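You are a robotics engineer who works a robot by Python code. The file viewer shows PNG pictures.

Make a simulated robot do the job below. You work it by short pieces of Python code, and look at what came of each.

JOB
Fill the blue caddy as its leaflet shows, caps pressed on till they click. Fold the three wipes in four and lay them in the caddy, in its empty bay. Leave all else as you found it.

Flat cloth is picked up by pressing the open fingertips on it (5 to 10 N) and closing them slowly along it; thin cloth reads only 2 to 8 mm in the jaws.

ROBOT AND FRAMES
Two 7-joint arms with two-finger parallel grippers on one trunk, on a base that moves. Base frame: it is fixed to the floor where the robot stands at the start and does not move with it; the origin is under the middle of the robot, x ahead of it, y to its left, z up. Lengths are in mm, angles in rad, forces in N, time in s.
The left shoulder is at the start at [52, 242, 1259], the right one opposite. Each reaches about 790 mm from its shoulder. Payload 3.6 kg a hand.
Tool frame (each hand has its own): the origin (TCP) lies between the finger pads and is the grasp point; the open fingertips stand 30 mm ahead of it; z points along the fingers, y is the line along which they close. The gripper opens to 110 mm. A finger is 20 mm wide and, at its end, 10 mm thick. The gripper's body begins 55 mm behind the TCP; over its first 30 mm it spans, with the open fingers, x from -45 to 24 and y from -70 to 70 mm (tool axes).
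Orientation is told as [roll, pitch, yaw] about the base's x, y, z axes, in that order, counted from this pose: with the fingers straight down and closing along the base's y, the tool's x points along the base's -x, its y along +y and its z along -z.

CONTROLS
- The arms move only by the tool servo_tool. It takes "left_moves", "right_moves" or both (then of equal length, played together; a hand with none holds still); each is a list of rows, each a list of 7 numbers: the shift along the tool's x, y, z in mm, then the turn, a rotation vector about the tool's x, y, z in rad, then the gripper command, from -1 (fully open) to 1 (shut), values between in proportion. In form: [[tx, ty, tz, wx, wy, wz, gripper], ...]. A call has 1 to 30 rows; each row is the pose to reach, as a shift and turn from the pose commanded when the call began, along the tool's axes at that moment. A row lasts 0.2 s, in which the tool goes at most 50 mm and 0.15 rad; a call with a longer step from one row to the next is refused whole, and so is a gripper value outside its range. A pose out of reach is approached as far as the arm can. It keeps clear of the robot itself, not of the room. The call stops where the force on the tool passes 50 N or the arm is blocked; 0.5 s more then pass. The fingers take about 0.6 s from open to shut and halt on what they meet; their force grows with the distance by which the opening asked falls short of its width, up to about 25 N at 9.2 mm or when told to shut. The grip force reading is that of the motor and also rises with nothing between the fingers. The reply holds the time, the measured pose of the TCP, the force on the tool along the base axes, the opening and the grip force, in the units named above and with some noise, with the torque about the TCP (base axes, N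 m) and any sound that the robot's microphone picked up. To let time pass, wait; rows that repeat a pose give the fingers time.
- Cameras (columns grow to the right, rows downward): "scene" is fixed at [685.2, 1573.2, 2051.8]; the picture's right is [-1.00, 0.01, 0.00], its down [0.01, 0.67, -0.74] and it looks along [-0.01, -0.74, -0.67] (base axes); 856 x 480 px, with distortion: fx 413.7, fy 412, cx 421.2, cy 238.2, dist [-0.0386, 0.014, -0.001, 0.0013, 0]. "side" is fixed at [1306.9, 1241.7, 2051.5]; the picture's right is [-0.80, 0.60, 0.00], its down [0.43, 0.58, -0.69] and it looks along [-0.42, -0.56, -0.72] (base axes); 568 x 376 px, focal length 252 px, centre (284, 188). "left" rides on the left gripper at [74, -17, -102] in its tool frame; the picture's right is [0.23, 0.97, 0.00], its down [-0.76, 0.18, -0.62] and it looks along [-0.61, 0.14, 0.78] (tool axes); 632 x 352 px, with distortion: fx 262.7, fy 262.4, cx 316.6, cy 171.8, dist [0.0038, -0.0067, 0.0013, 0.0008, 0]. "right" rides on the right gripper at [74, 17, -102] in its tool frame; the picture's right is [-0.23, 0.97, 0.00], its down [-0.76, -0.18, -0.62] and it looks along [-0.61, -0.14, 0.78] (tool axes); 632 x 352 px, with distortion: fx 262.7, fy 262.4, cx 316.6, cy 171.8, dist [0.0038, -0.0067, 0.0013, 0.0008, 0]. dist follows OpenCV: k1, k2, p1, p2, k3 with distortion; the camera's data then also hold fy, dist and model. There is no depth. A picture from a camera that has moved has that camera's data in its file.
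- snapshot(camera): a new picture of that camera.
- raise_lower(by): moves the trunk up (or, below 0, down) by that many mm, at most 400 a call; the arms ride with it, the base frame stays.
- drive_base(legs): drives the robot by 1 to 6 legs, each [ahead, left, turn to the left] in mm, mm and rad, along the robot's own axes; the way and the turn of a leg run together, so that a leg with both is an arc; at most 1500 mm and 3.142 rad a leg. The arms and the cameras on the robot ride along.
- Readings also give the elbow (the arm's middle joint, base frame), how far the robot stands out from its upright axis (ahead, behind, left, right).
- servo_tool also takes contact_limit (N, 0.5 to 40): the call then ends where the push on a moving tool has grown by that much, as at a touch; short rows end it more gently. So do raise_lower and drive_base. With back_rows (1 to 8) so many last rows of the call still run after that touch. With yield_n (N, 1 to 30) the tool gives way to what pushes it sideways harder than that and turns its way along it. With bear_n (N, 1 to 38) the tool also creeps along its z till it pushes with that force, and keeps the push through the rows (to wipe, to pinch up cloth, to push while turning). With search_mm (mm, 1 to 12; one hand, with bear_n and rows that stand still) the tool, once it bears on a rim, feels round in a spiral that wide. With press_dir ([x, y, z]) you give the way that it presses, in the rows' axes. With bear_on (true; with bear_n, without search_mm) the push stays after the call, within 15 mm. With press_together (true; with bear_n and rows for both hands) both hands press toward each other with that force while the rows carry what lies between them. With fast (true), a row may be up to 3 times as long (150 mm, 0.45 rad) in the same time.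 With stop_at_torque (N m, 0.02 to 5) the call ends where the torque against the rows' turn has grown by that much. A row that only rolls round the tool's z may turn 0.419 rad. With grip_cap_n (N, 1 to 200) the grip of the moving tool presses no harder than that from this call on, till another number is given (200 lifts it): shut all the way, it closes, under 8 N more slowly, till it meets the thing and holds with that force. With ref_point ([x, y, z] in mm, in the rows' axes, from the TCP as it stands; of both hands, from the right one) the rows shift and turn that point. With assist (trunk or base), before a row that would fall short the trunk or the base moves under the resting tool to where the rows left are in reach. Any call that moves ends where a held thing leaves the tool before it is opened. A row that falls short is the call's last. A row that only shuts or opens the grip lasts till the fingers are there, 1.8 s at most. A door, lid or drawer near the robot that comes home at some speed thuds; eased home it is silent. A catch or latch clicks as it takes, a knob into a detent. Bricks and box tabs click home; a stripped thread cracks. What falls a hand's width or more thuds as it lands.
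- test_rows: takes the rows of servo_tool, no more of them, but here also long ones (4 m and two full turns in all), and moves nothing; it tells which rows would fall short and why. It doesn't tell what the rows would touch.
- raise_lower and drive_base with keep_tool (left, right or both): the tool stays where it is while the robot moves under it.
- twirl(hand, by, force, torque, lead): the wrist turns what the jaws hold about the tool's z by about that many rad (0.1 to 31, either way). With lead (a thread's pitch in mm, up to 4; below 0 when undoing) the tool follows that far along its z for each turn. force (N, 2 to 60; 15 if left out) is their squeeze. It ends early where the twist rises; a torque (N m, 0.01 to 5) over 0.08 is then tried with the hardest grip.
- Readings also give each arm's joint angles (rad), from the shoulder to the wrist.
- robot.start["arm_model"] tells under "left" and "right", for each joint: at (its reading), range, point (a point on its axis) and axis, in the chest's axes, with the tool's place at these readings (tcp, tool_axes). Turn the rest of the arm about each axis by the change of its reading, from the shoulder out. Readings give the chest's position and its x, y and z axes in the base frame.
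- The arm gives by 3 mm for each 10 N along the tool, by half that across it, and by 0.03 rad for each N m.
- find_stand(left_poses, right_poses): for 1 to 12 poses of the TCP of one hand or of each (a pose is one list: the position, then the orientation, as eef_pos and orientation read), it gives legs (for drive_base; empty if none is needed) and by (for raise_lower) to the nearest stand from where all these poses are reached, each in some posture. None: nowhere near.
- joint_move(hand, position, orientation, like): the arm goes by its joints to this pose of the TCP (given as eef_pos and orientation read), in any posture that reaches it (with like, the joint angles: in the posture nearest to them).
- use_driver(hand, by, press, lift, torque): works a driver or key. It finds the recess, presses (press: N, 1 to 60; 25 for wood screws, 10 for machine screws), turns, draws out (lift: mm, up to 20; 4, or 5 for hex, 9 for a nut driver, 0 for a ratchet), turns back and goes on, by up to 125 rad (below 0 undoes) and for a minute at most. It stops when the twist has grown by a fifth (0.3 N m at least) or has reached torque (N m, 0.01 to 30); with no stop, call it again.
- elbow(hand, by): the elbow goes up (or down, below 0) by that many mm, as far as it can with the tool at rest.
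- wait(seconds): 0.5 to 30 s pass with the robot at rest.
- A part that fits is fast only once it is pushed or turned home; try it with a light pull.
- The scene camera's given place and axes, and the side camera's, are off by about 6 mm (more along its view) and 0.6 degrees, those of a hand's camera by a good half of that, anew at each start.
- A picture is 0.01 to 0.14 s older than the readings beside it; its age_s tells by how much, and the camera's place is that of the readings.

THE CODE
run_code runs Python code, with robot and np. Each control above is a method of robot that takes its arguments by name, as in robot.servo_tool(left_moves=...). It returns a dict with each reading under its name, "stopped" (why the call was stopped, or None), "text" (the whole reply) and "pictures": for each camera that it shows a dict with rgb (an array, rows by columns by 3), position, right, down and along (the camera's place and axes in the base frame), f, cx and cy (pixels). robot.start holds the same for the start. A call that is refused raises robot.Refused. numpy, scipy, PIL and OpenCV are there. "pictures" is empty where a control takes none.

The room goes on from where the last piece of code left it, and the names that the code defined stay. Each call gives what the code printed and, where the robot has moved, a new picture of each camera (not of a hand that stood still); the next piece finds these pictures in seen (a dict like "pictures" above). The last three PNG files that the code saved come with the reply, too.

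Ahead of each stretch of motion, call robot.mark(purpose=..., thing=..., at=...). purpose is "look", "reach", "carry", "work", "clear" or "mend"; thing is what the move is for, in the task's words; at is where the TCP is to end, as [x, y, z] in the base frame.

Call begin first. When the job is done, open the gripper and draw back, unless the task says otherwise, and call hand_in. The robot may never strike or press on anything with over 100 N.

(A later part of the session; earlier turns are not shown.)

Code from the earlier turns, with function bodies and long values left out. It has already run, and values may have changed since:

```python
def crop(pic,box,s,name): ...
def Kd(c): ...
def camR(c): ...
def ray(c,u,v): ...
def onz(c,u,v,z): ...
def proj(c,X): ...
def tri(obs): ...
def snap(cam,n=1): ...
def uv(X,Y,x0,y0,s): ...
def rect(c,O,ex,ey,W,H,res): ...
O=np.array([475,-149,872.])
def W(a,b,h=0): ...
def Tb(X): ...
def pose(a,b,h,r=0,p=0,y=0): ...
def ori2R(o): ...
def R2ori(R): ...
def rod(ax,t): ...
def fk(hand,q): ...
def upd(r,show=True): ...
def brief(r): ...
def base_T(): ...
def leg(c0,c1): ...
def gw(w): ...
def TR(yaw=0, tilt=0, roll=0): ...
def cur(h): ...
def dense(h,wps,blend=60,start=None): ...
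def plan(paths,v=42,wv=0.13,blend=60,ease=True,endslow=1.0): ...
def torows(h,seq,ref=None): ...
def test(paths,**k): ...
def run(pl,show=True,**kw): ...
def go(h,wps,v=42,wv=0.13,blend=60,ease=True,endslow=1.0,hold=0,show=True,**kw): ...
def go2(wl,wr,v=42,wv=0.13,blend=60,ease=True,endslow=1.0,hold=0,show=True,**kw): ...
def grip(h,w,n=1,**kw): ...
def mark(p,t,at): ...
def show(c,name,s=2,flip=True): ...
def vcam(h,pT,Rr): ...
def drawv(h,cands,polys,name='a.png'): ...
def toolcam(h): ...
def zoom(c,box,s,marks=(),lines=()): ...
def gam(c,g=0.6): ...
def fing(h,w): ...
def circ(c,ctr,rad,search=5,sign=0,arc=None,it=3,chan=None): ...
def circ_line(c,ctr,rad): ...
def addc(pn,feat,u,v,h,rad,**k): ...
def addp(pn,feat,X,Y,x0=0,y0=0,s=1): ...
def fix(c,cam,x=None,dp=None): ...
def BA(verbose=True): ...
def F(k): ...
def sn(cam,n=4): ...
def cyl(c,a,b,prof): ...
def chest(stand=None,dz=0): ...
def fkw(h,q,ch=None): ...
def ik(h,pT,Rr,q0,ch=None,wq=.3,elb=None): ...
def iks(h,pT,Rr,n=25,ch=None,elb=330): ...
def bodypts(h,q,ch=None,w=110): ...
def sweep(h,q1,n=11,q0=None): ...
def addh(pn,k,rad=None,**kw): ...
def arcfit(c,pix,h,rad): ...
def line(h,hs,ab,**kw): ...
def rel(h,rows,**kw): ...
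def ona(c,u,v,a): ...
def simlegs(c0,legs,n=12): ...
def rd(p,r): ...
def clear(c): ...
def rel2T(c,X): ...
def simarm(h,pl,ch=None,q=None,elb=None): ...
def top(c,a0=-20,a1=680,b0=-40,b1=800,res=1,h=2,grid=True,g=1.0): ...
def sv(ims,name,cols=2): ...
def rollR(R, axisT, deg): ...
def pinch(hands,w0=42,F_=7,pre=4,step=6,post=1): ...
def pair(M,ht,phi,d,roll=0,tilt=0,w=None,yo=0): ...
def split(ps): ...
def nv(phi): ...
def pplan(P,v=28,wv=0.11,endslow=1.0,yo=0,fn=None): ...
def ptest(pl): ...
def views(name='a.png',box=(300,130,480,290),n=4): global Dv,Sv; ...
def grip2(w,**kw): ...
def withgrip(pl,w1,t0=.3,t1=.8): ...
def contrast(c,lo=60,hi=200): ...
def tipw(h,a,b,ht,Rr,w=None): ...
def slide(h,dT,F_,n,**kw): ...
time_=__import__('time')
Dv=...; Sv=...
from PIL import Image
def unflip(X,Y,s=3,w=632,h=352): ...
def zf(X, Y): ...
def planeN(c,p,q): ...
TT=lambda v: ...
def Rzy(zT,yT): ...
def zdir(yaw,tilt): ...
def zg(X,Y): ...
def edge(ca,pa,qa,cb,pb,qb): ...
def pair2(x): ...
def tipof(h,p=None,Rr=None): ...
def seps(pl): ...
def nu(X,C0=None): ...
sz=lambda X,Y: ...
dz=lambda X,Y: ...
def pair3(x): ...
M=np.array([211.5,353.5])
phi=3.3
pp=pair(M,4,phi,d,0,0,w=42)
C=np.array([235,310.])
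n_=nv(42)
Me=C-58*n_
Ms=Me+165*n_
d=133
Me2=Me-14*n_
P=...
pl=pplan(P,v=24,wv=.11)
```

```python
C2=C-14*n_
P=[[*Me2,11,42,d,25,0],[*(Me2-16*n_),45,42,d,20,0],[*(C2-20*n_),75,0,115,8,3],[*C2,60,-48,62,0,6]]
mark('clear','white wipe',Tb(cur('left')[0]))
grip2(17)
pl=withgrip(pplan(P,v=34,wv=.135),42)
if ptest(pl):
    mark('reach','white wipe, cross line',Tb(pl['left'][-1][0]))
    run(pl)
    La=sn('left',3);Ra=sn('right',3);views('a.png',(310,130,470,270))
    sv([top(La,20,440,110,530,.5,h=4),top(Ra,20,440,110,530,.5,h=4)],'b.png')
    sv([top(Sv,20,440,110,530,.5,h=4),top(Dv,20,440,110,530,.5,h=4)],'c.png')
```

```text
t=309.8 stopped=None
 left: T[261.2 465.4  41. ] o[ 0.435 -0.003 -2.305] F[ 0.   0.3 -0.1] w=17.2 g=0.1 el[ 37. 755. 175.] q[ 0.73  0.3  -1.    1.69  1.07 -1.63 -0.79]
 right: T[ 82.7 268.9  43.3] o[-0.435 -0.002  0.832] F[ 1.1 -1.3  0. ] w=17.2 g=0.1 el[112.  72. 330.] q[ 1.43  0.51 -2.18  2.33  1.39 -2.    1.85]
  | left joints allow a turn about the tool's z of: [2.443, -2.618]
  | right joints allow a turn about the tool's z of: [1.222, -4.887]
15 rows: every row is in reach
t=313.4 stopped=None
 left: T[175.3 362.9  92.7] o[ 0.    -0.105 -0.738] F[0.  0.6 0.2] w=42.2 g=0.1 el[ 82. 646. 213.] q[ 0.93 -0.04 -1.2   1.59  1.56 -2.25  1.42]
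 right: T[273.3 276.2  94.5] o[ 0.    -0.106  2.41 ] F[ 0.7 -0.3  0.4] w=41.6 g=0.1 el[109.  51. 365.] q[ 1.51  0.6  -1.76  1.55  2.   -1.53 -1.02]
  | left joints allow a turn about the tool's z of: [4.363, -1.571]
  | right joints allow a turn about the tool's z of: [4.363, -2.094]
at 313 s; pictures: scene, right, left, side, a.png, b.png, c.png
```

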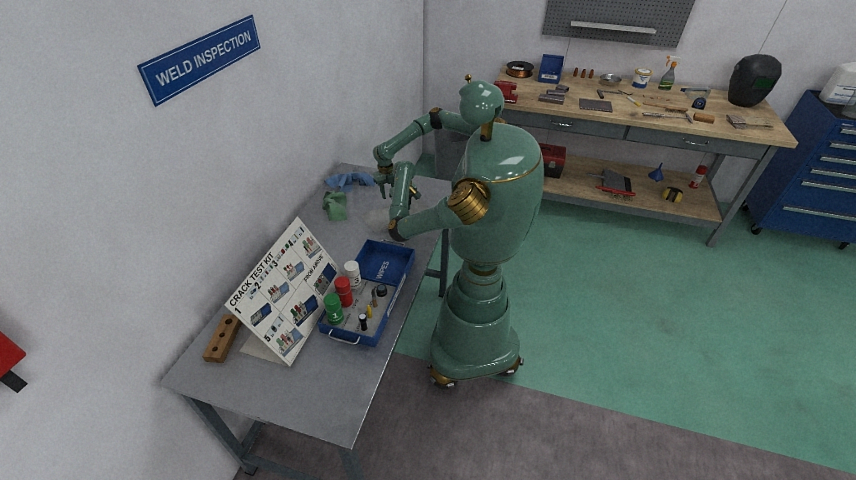

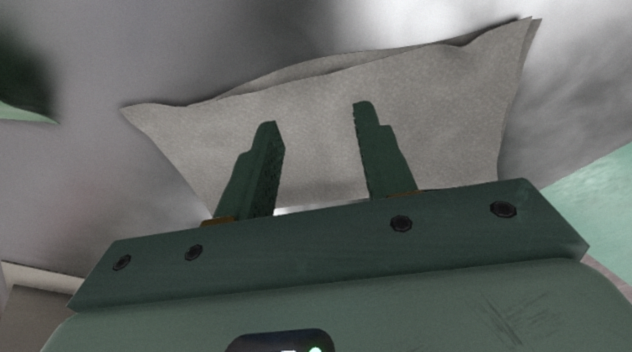

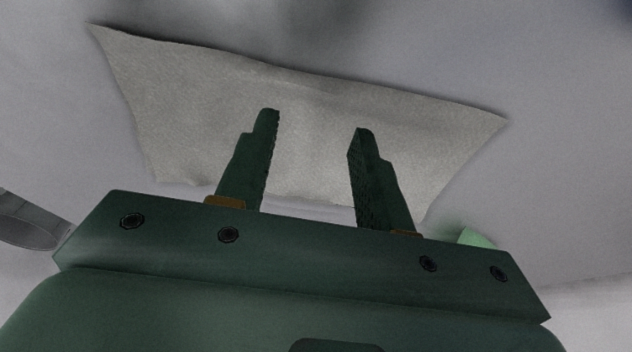

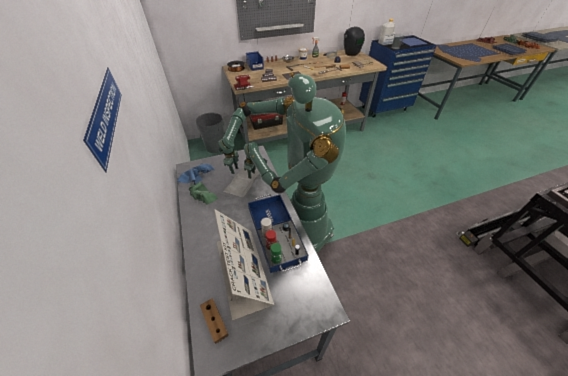

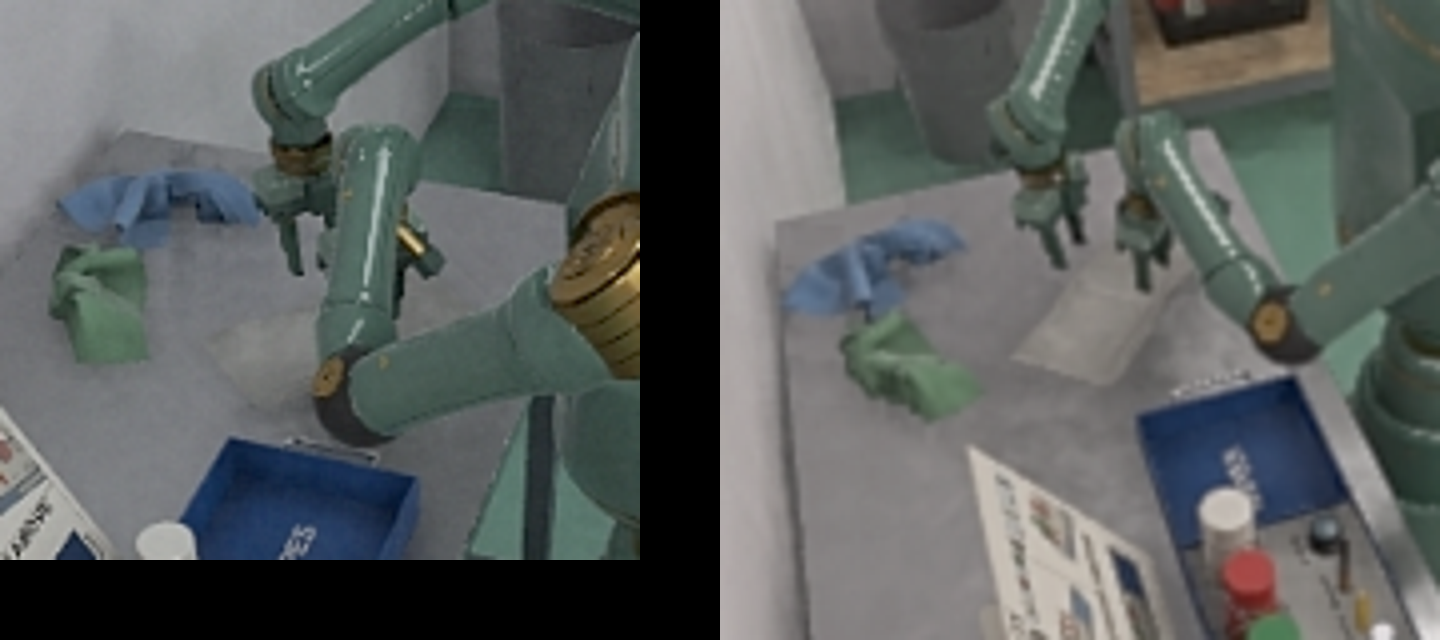

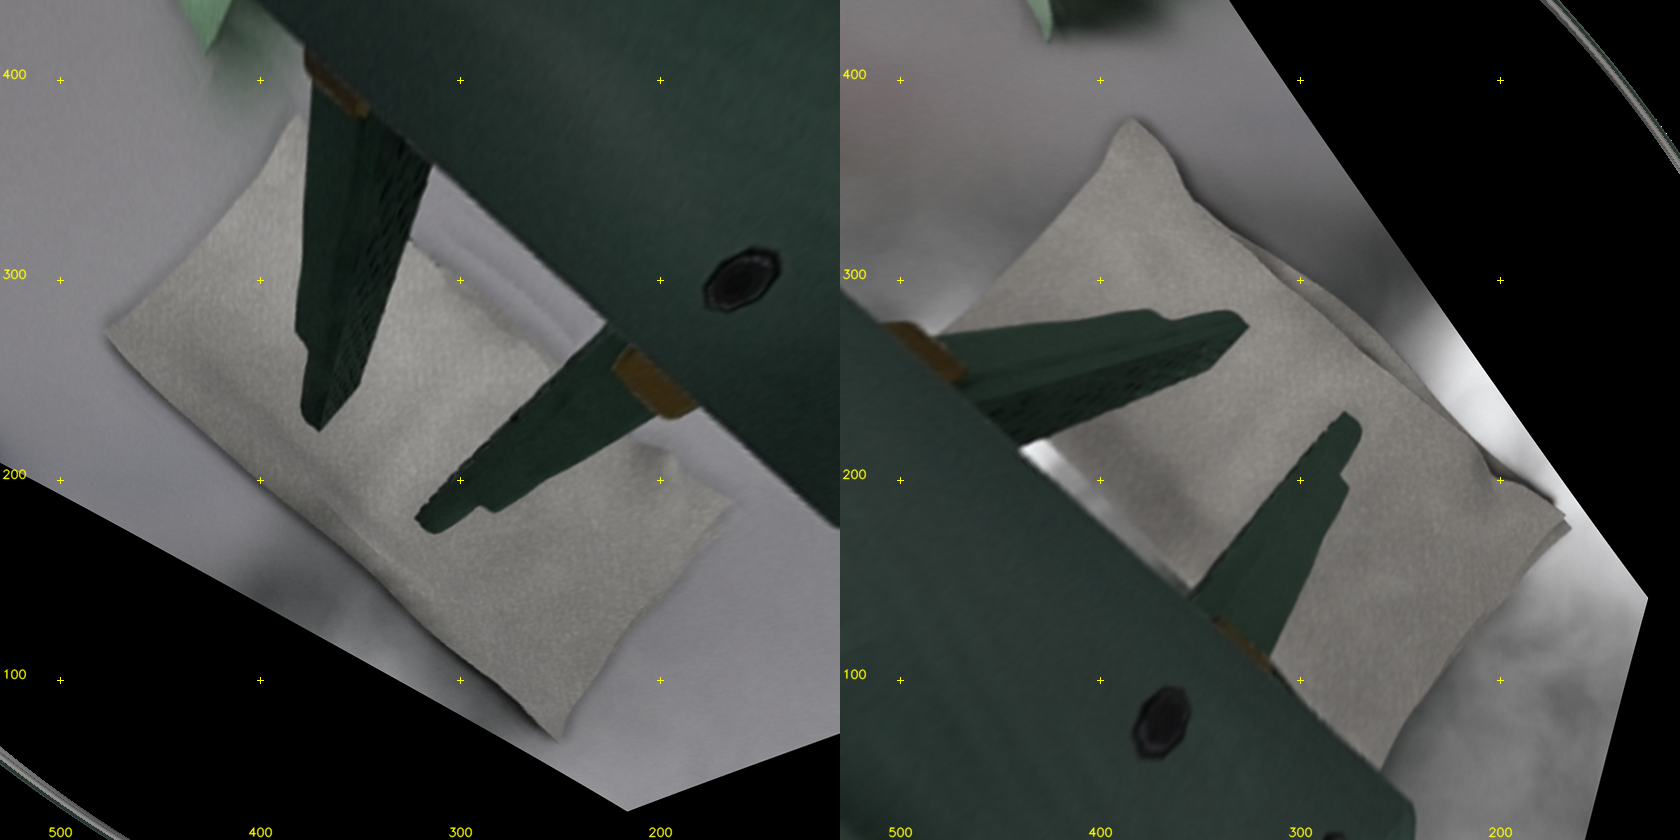

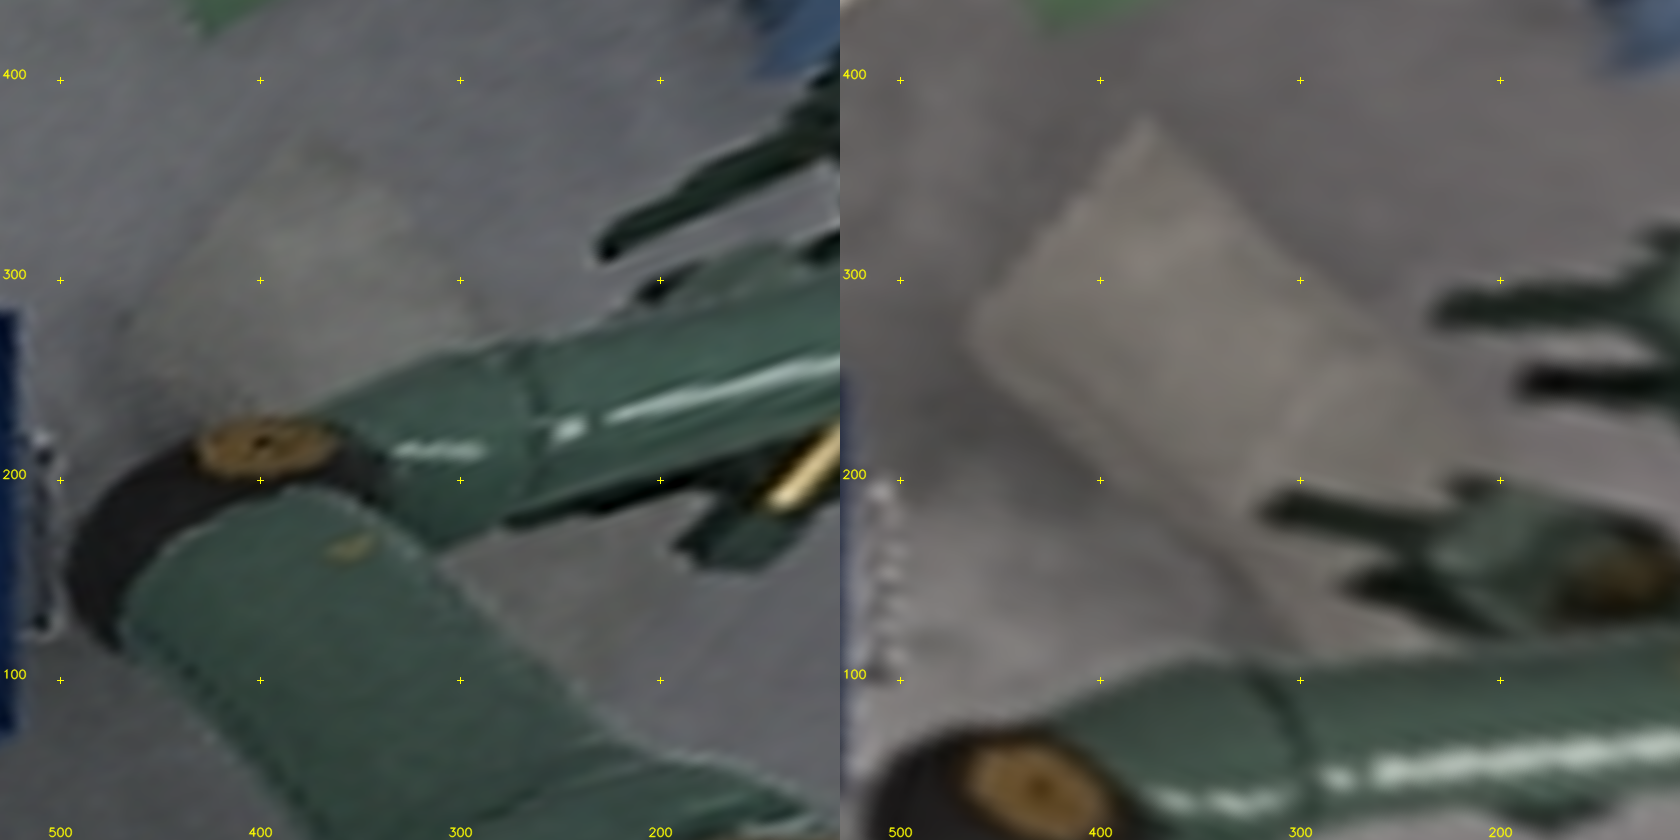

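```python
Ra=sn('right',8);La=sn('left',8);Sv=sn('scene',8);Dv=sn('side',8)
c=W(365,385,4)
def zc(cam,X,r,s,lo=40,hi=180):
    p=proj(cam,[X])[0].round().astype(int);return zoom(contrast(cam,lo,hi),(p[0]-r,p[1]-r,p[0]+r,p[1]+r),s)
sv([zc(Ra,c,60,7)[::-1,::-1],zc(La,c,60,7,80,190)[::-1,::-1],zc(Sv,c,20,21,85,140),zc(Dv,c,15,28,80,150)],'a.png')
```

```text
at 313 s; pictures: a.png
```

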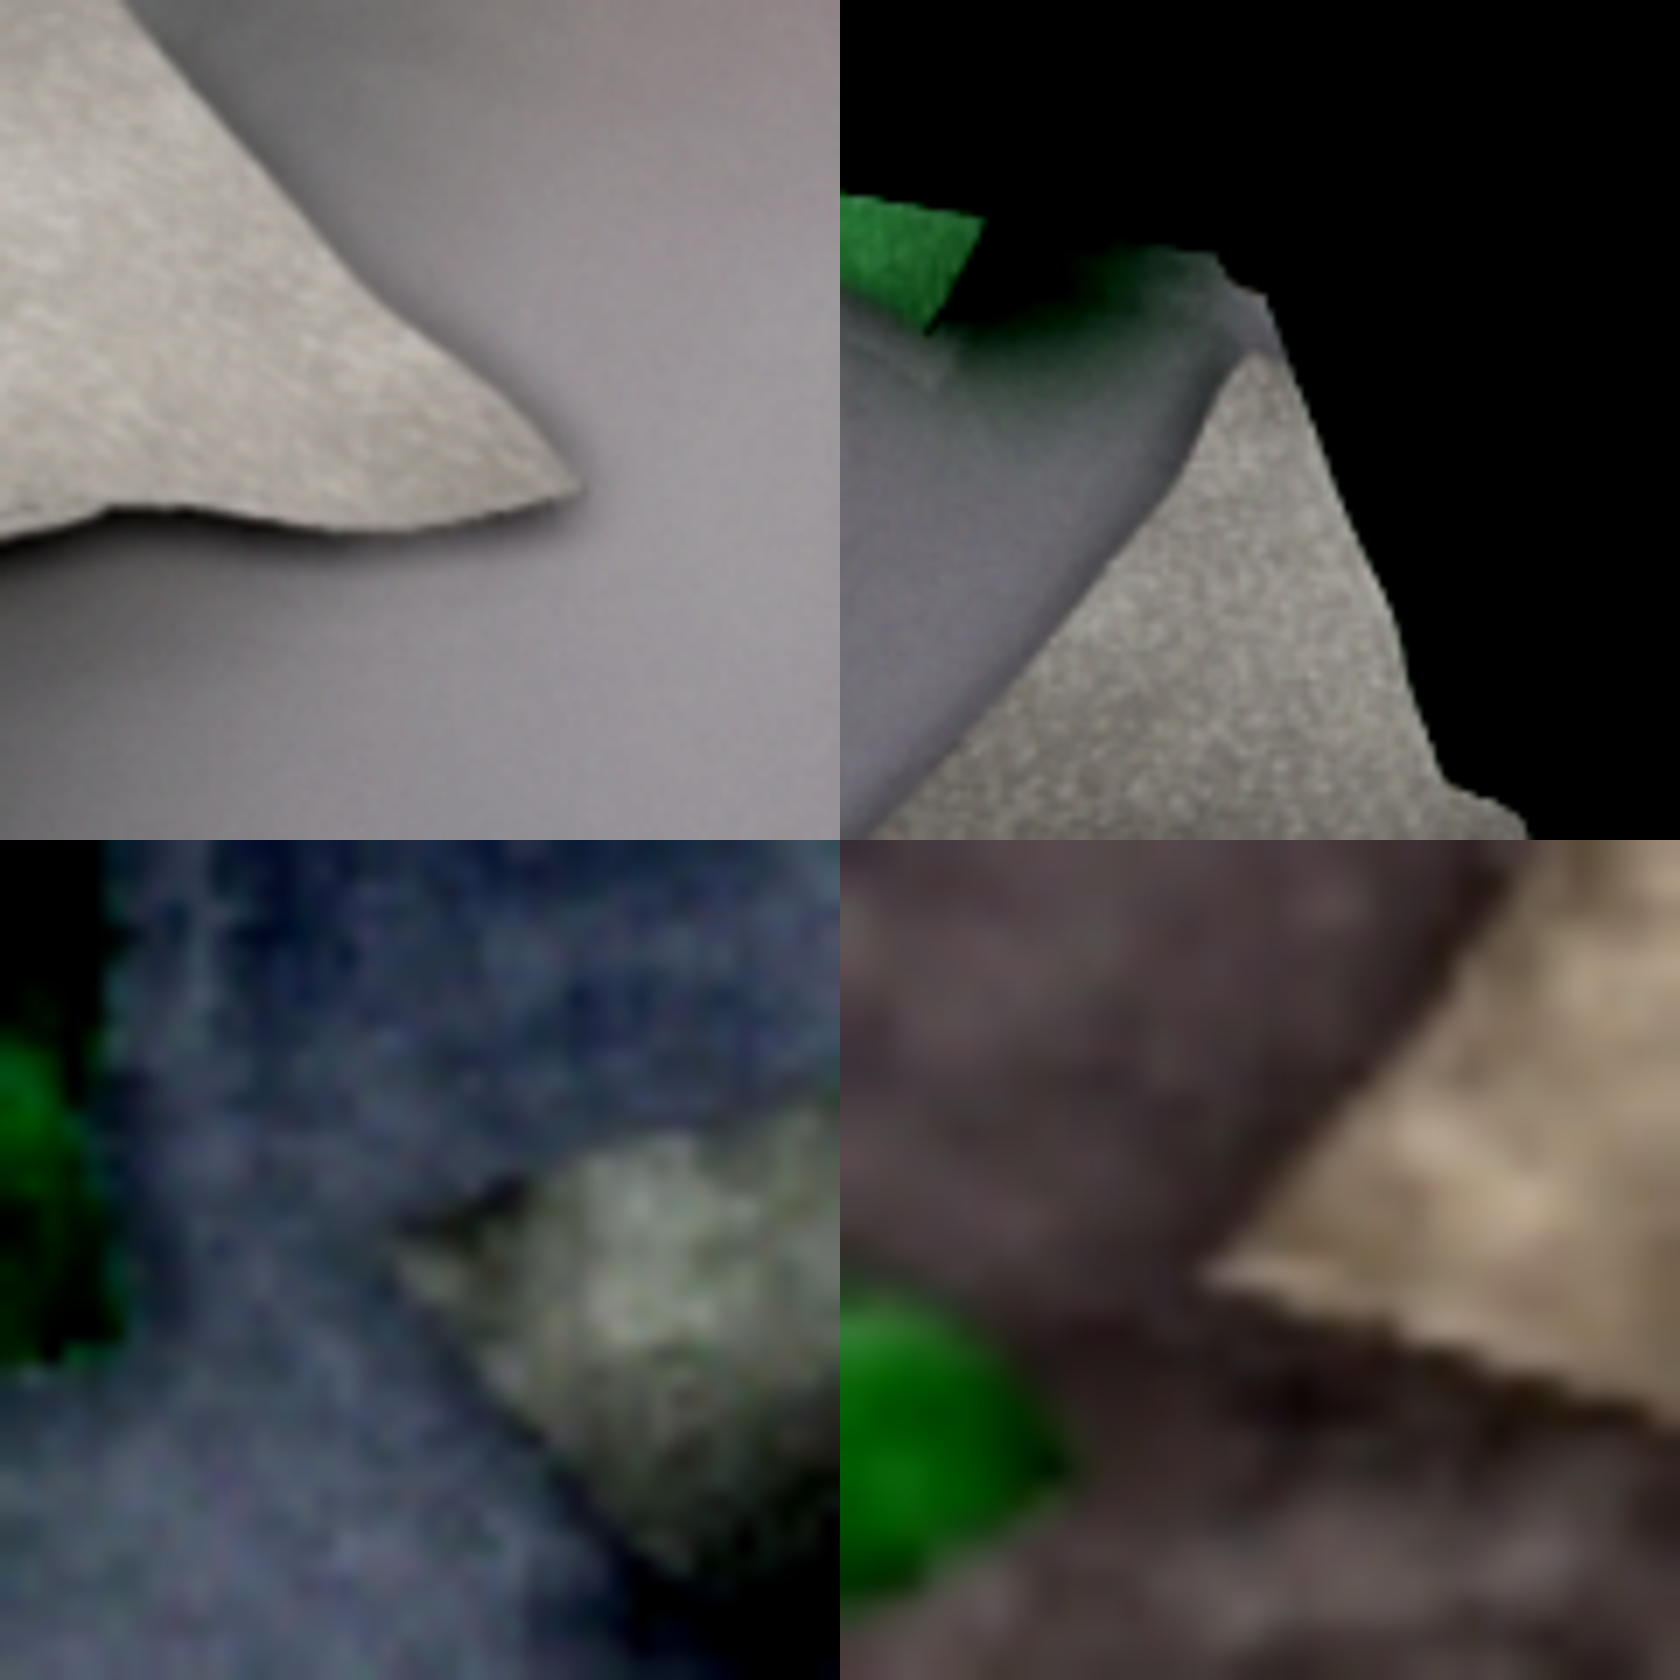

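```python
u_=np.array([np.sin(np.radians(42)),np.cos(np.radians(42))])
M=C2-3.5*n_+1*u_;d=55.5;phi=-46
pp=pair(M,5,phi,d,0,5,w=42)
r=test({'left':[pp[0]],'right':[pp[1]]})
if 'every' in r['text']:
    mark('reach','white wipe, cross line',pp[0][0])
    go2([pp[0]],[pp[1]],v=24,show=False)
    pinch(['left','right'],pre=3,step=8,post=1)
```

```text
3 rows: every row is in reach
t=322.2 stopped=None
 left: T[181.  362.5  33.9] o[ 0.002 -0.096 -0.769] F[1.  0.1 7.9] w=2.5 g=4.3 el[ 64. 644. 194.] q[ 0.85 -0.05 -1.22  1.44  1.35 -2.05  1.18]
 right: T[263.4 283.5  37. ] o[-0.006 -0.082  2.373] F[ 0.4 -0.5  7.3] w=2.3 g=8.1 el[107.  60. 332.] q[ 1.39  0.56 -1.77  1.51  1.84 -1.42 -0.99]
  | left joints allow a turn about the tool's z of: [4.189, -1.92]
  | right joints allow a turn about the tool's z of: [4.363, -1.92]
at 322 s; pictures: scene, right, left, side
```

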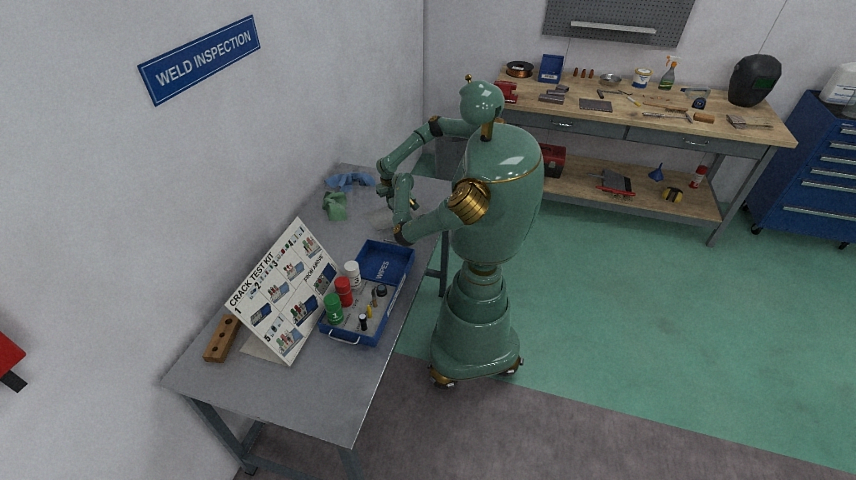

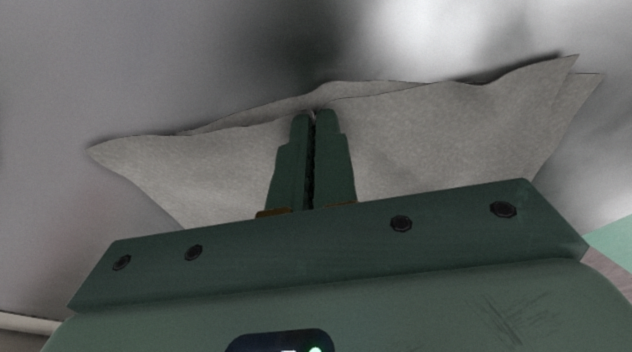

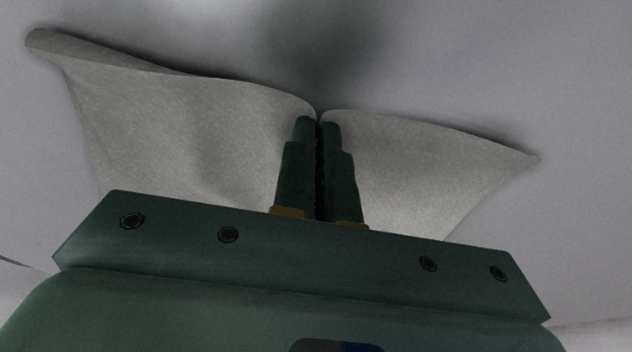

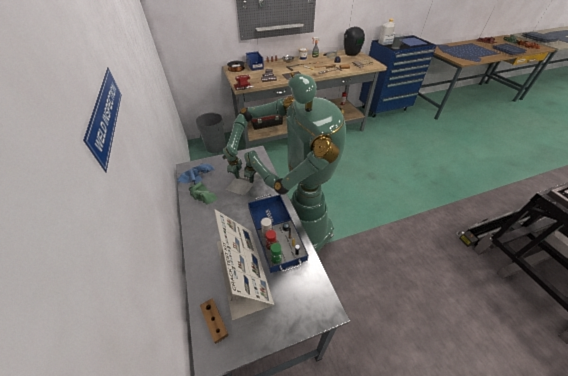

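```python
Ra=sn('right',6);La=sn('left',6)
sv([zoom(contrast(Ra,30,170),(170,40,470,200),6)[::-1,::-1],zoom(contrast(La,30,170),(170,50,470,210),6)[::-1,::-1]],'a.png',1)
```

```text
at 322 s; pictures: a.png
```

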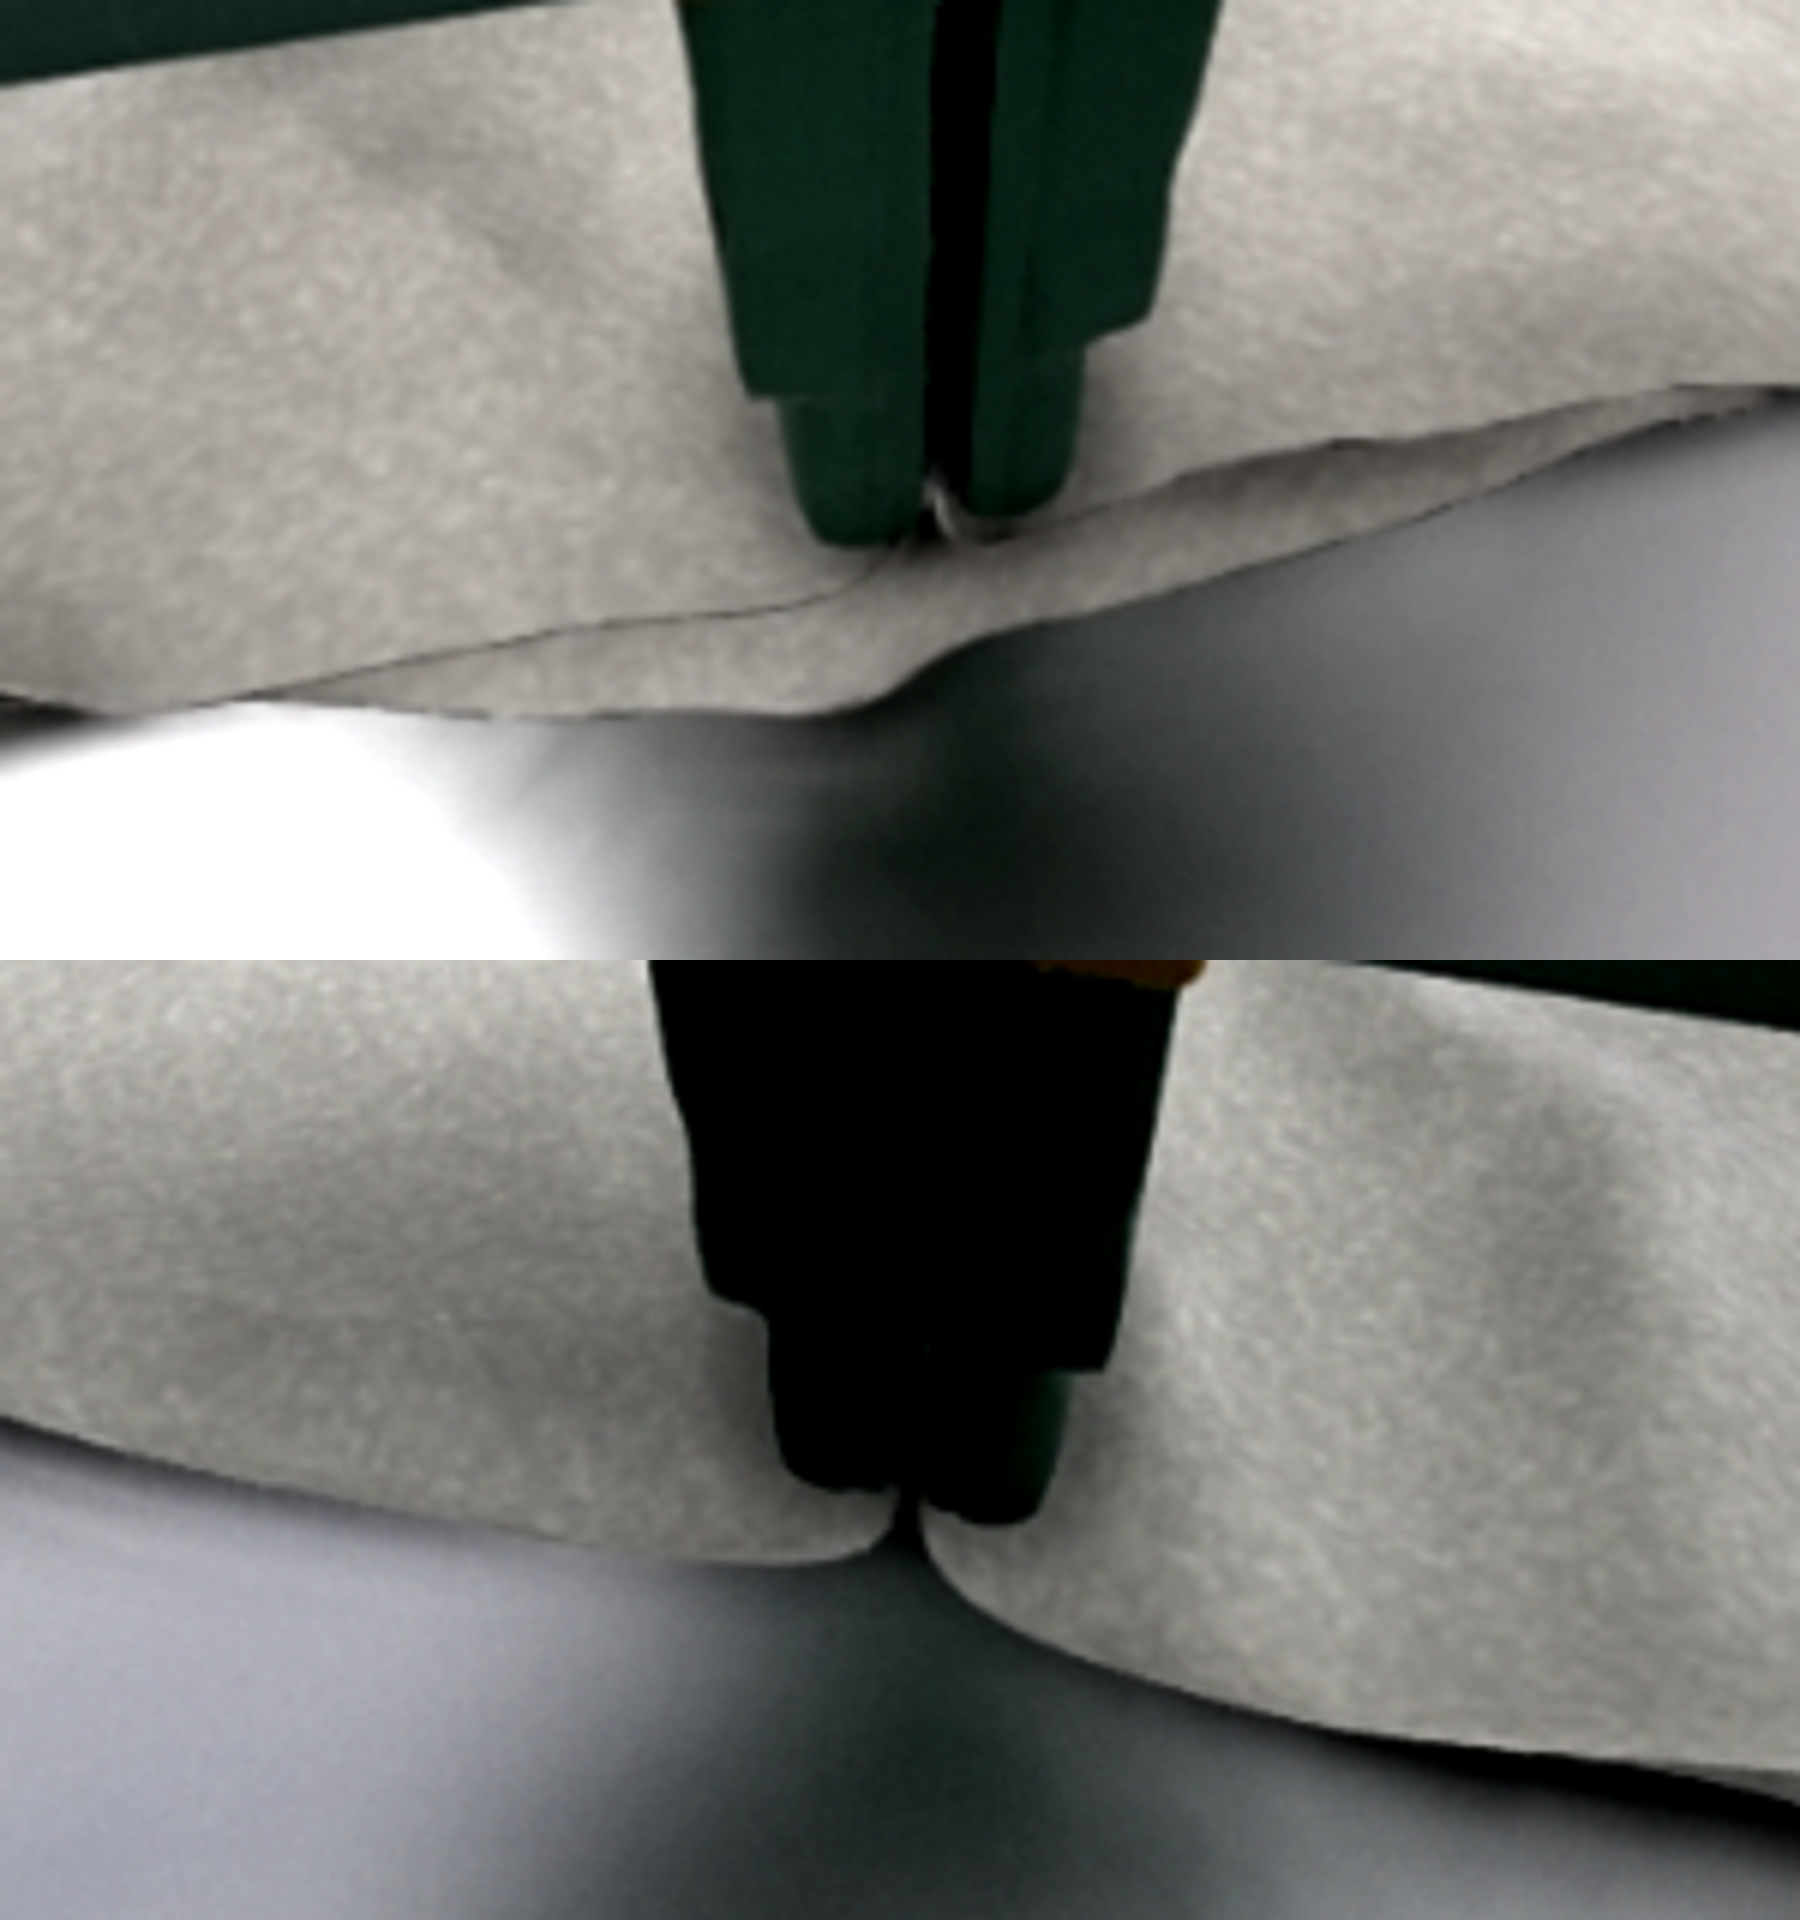

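```python
P=[[*M,1,phi,d,0,5],[*M,24,phi,d,0,5]]
pl=pplan(P,v=14)
mark('work','white wipe, second fold',Tb(pl['left'][-1][0]))
run(pl)
Ra=sn('right',4);La=sn('left',4)
sv([zoom(contrast(Ra,30,170),(90,10,590,220),3)[::-1,::-1],zoom(contrast(La,30,170),(60,10,560,220),3)[::-1,::-1]],'a.png',1)
```

```text
t=323.5 stopped=None
 left: T[182.3 363.3  54.5] o[-0.001 -0.083 -0.769] F[0.4 0.8 0.2] w=2.5 g=4.2 el[ 71. 643. 202.] q[ 0.88 -0.05 -1.21  1.48  1.43 -2.13  1.24]
 right: T[264.8 281.8  55.9] o[ 0.01  -0.093  2.373] F[ 0.5 -0.3  0.3] w=2.3 g=8.2 el[108.  58. 342.] q[ 1.43  0.57 -1.77  1.53  1.9  -1.47 -0.98]
  | left joints allow a turn about the tool's z of: [4.189, -1.745]
  | right joints allow a turn about the tool's z of: [4.363, -2.094]
at 323 s; pictures: scene, right, left, side, a.png
```

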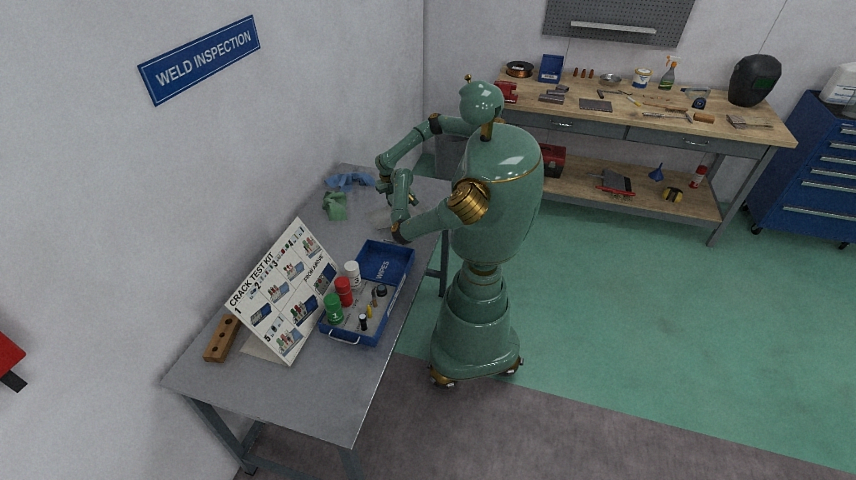

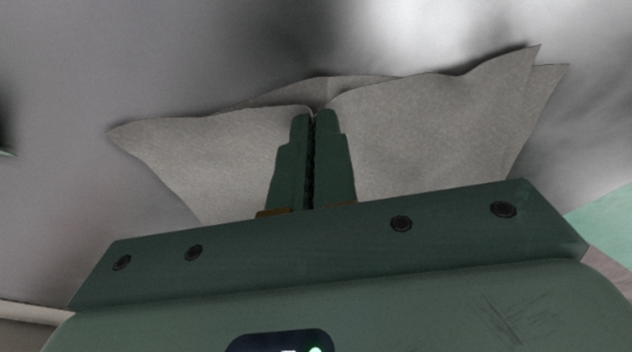

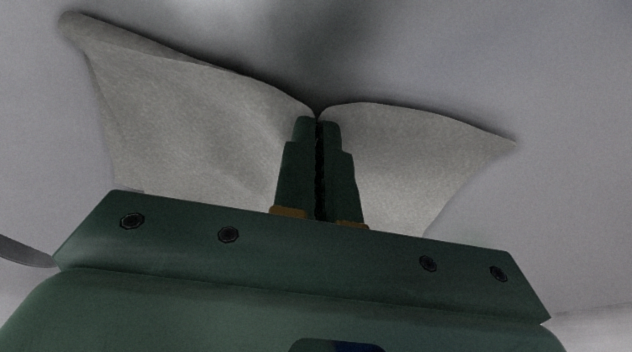

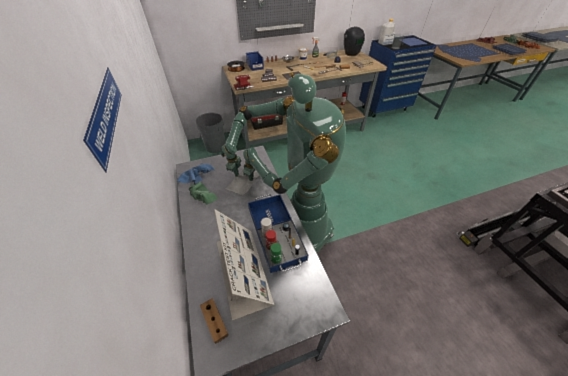

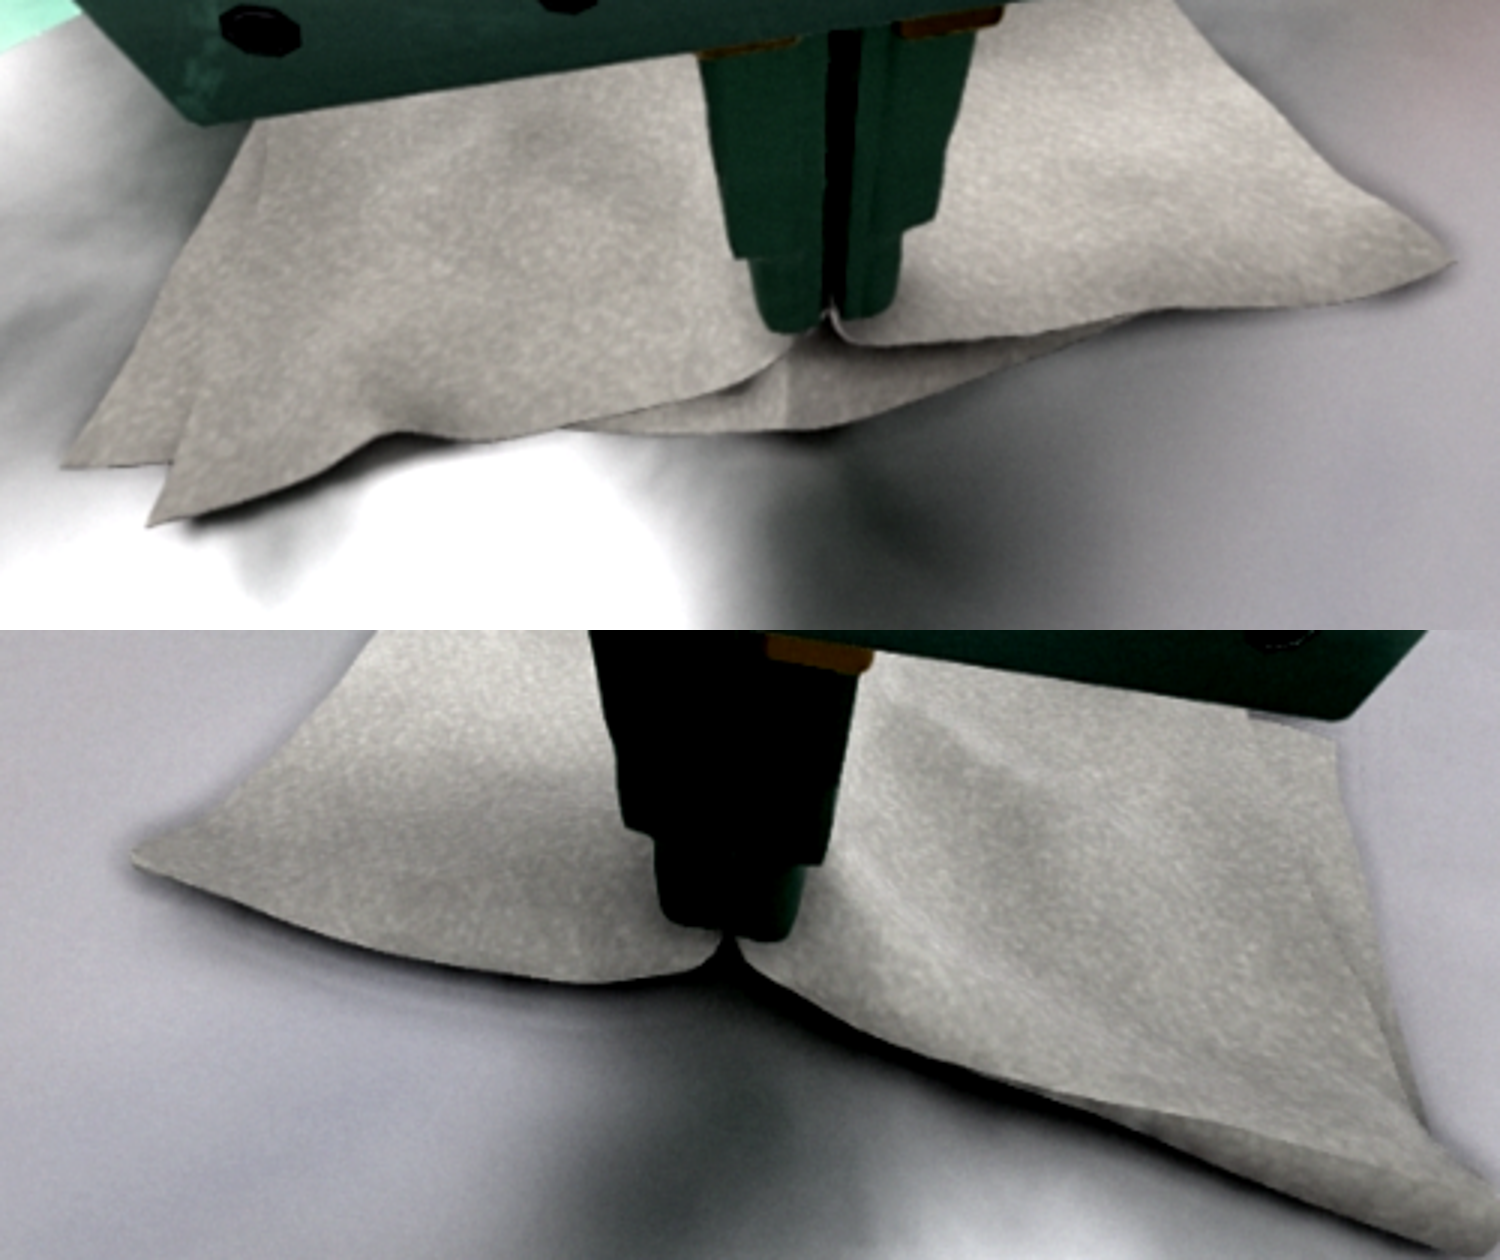

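```python
def zz(X,Y,box,s): return uv((box[2]-box[0])*s-1-X,(box[3]-box[1])*s-1-Y,box[0],box[1],s)
bx=(90,10,590,220)
for nm,p in [('lower mid',(790,430)),('lower l',(560,428)),('lower r',(1100,325)),('lowcorner',(62,467)),('topcorner',(147,527)),('farcorner',(1455,262))]:
    print(nm,[nu(Tb(onz(Ra,*zz(*p,bx,3),O[2]+h)),C2) for h in (3,20)])
print(nu(tipof('right'),C2),nu(tipof('left'),C2))
```

```text
lower mid [array([ 69., -13.,   3.]), array([ 76., -14.,  20.])]
lower l [array([ 56., -55.,   3.]), array([ 65., -51.,  20.])]
lower r [array([64., 55.,  3.]), array([72., 46., 20.])]
lowcorner [array([  39., -147.,    3.]), array([  50., -132.,   20.])]
topcorner [array([  55., -128.,    3.]), array([  64., -115.,   20.])]
farcorner [array([ 71., 136.,   3.]), array([ 78., 118.,  20.])]
[52. -1. 22.] [-58.   4.  21.]
at 323 s; pictures: none, as the robot has not moved
```

```python
Rl=pair(M,0,phi,d,0,5)[0][1];Rr_=pair(M,0,phi,d,0,5)[1][1]
def nuT(n,u,C0=None): 
    C0=C2 if C0 is None else C0;return C0+n*n_+u*u_
pl_=tipw('left',*nuT(-59,4),3,Rl);pr_=tipw('right',*nuT(48,-1),1.5,Rr_)
mark('mend','white wipe, lower layer missed',pr_[0])
go2([pl_],[pr_],v=14,show=False)
rel('right',[(0,0,0,gw(w)) for w in (10,20,30,40)],bear_n=3)
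Rr2=pair(M,0,phi,d,0,3)[1][1]
go('right',[tipw('right',*nuT(49,-1),11,Rr2,44),tipw('right',*nuT(58,-1),9,Rr2,44)],v=10,blend=5)
Ra=sn('right',4)
sv([zoom(contrast(Ra,30,170),(70,10,620,220),3)[::-1,::-1]],'a.png',1)
sv([top(Ra,130,400,140,420,.3,h=3)],'b.png')
```

```text
t=325.6 stopped=None
 left: T[181.  363.7  35.9] o[-0.001 -0.083 -0.769] F[0.6 0.4 0.3] w=2.5 g=3.7 el[ 65. 643. 195.] q[ 0.86 -0.05 -1.22  1.44  1.37 -2.07  1.19]
 right: T[261.9 284.6  37. ] o[-0.005 -0.084  2.374] F[ 0.6 -0.2  2.1] w=39.9 g=0.0 el[106.  60. 331.] q[ 1.39  0.56 -1.77  1.52  1.84 -1.42 -0.98]
  | right joints allow a turn about the tool's z of: [4.189, -2.094]
t=326.7 stopped=None
 left: T[181.2 363.8  35.9] o[-0.001 -0.083 -0.769] F[0.2 0.5 0.1] w=2.5 g=3.9 el[ 65. 643. 195.] q[ 0.86 -0.05 -1.22  1.44  1.37 -2.07  1.19]
 right: T[267.9 277.7  42.8] o[ 1.000e-03 -5.700e-02  2.372e+00] F[-0.1 -0.1  0.5] w=44.1 g=0.0 el[108.  58. 335.] q[ 1.4   0.57 -1.77  1.52  1.84 -1.44 -0.98]
  | right joints allow a turn about the tool's z of: [4.189, -2.094]
at 327 s; pictures: scene, right, left, side, a.png, b.png
```

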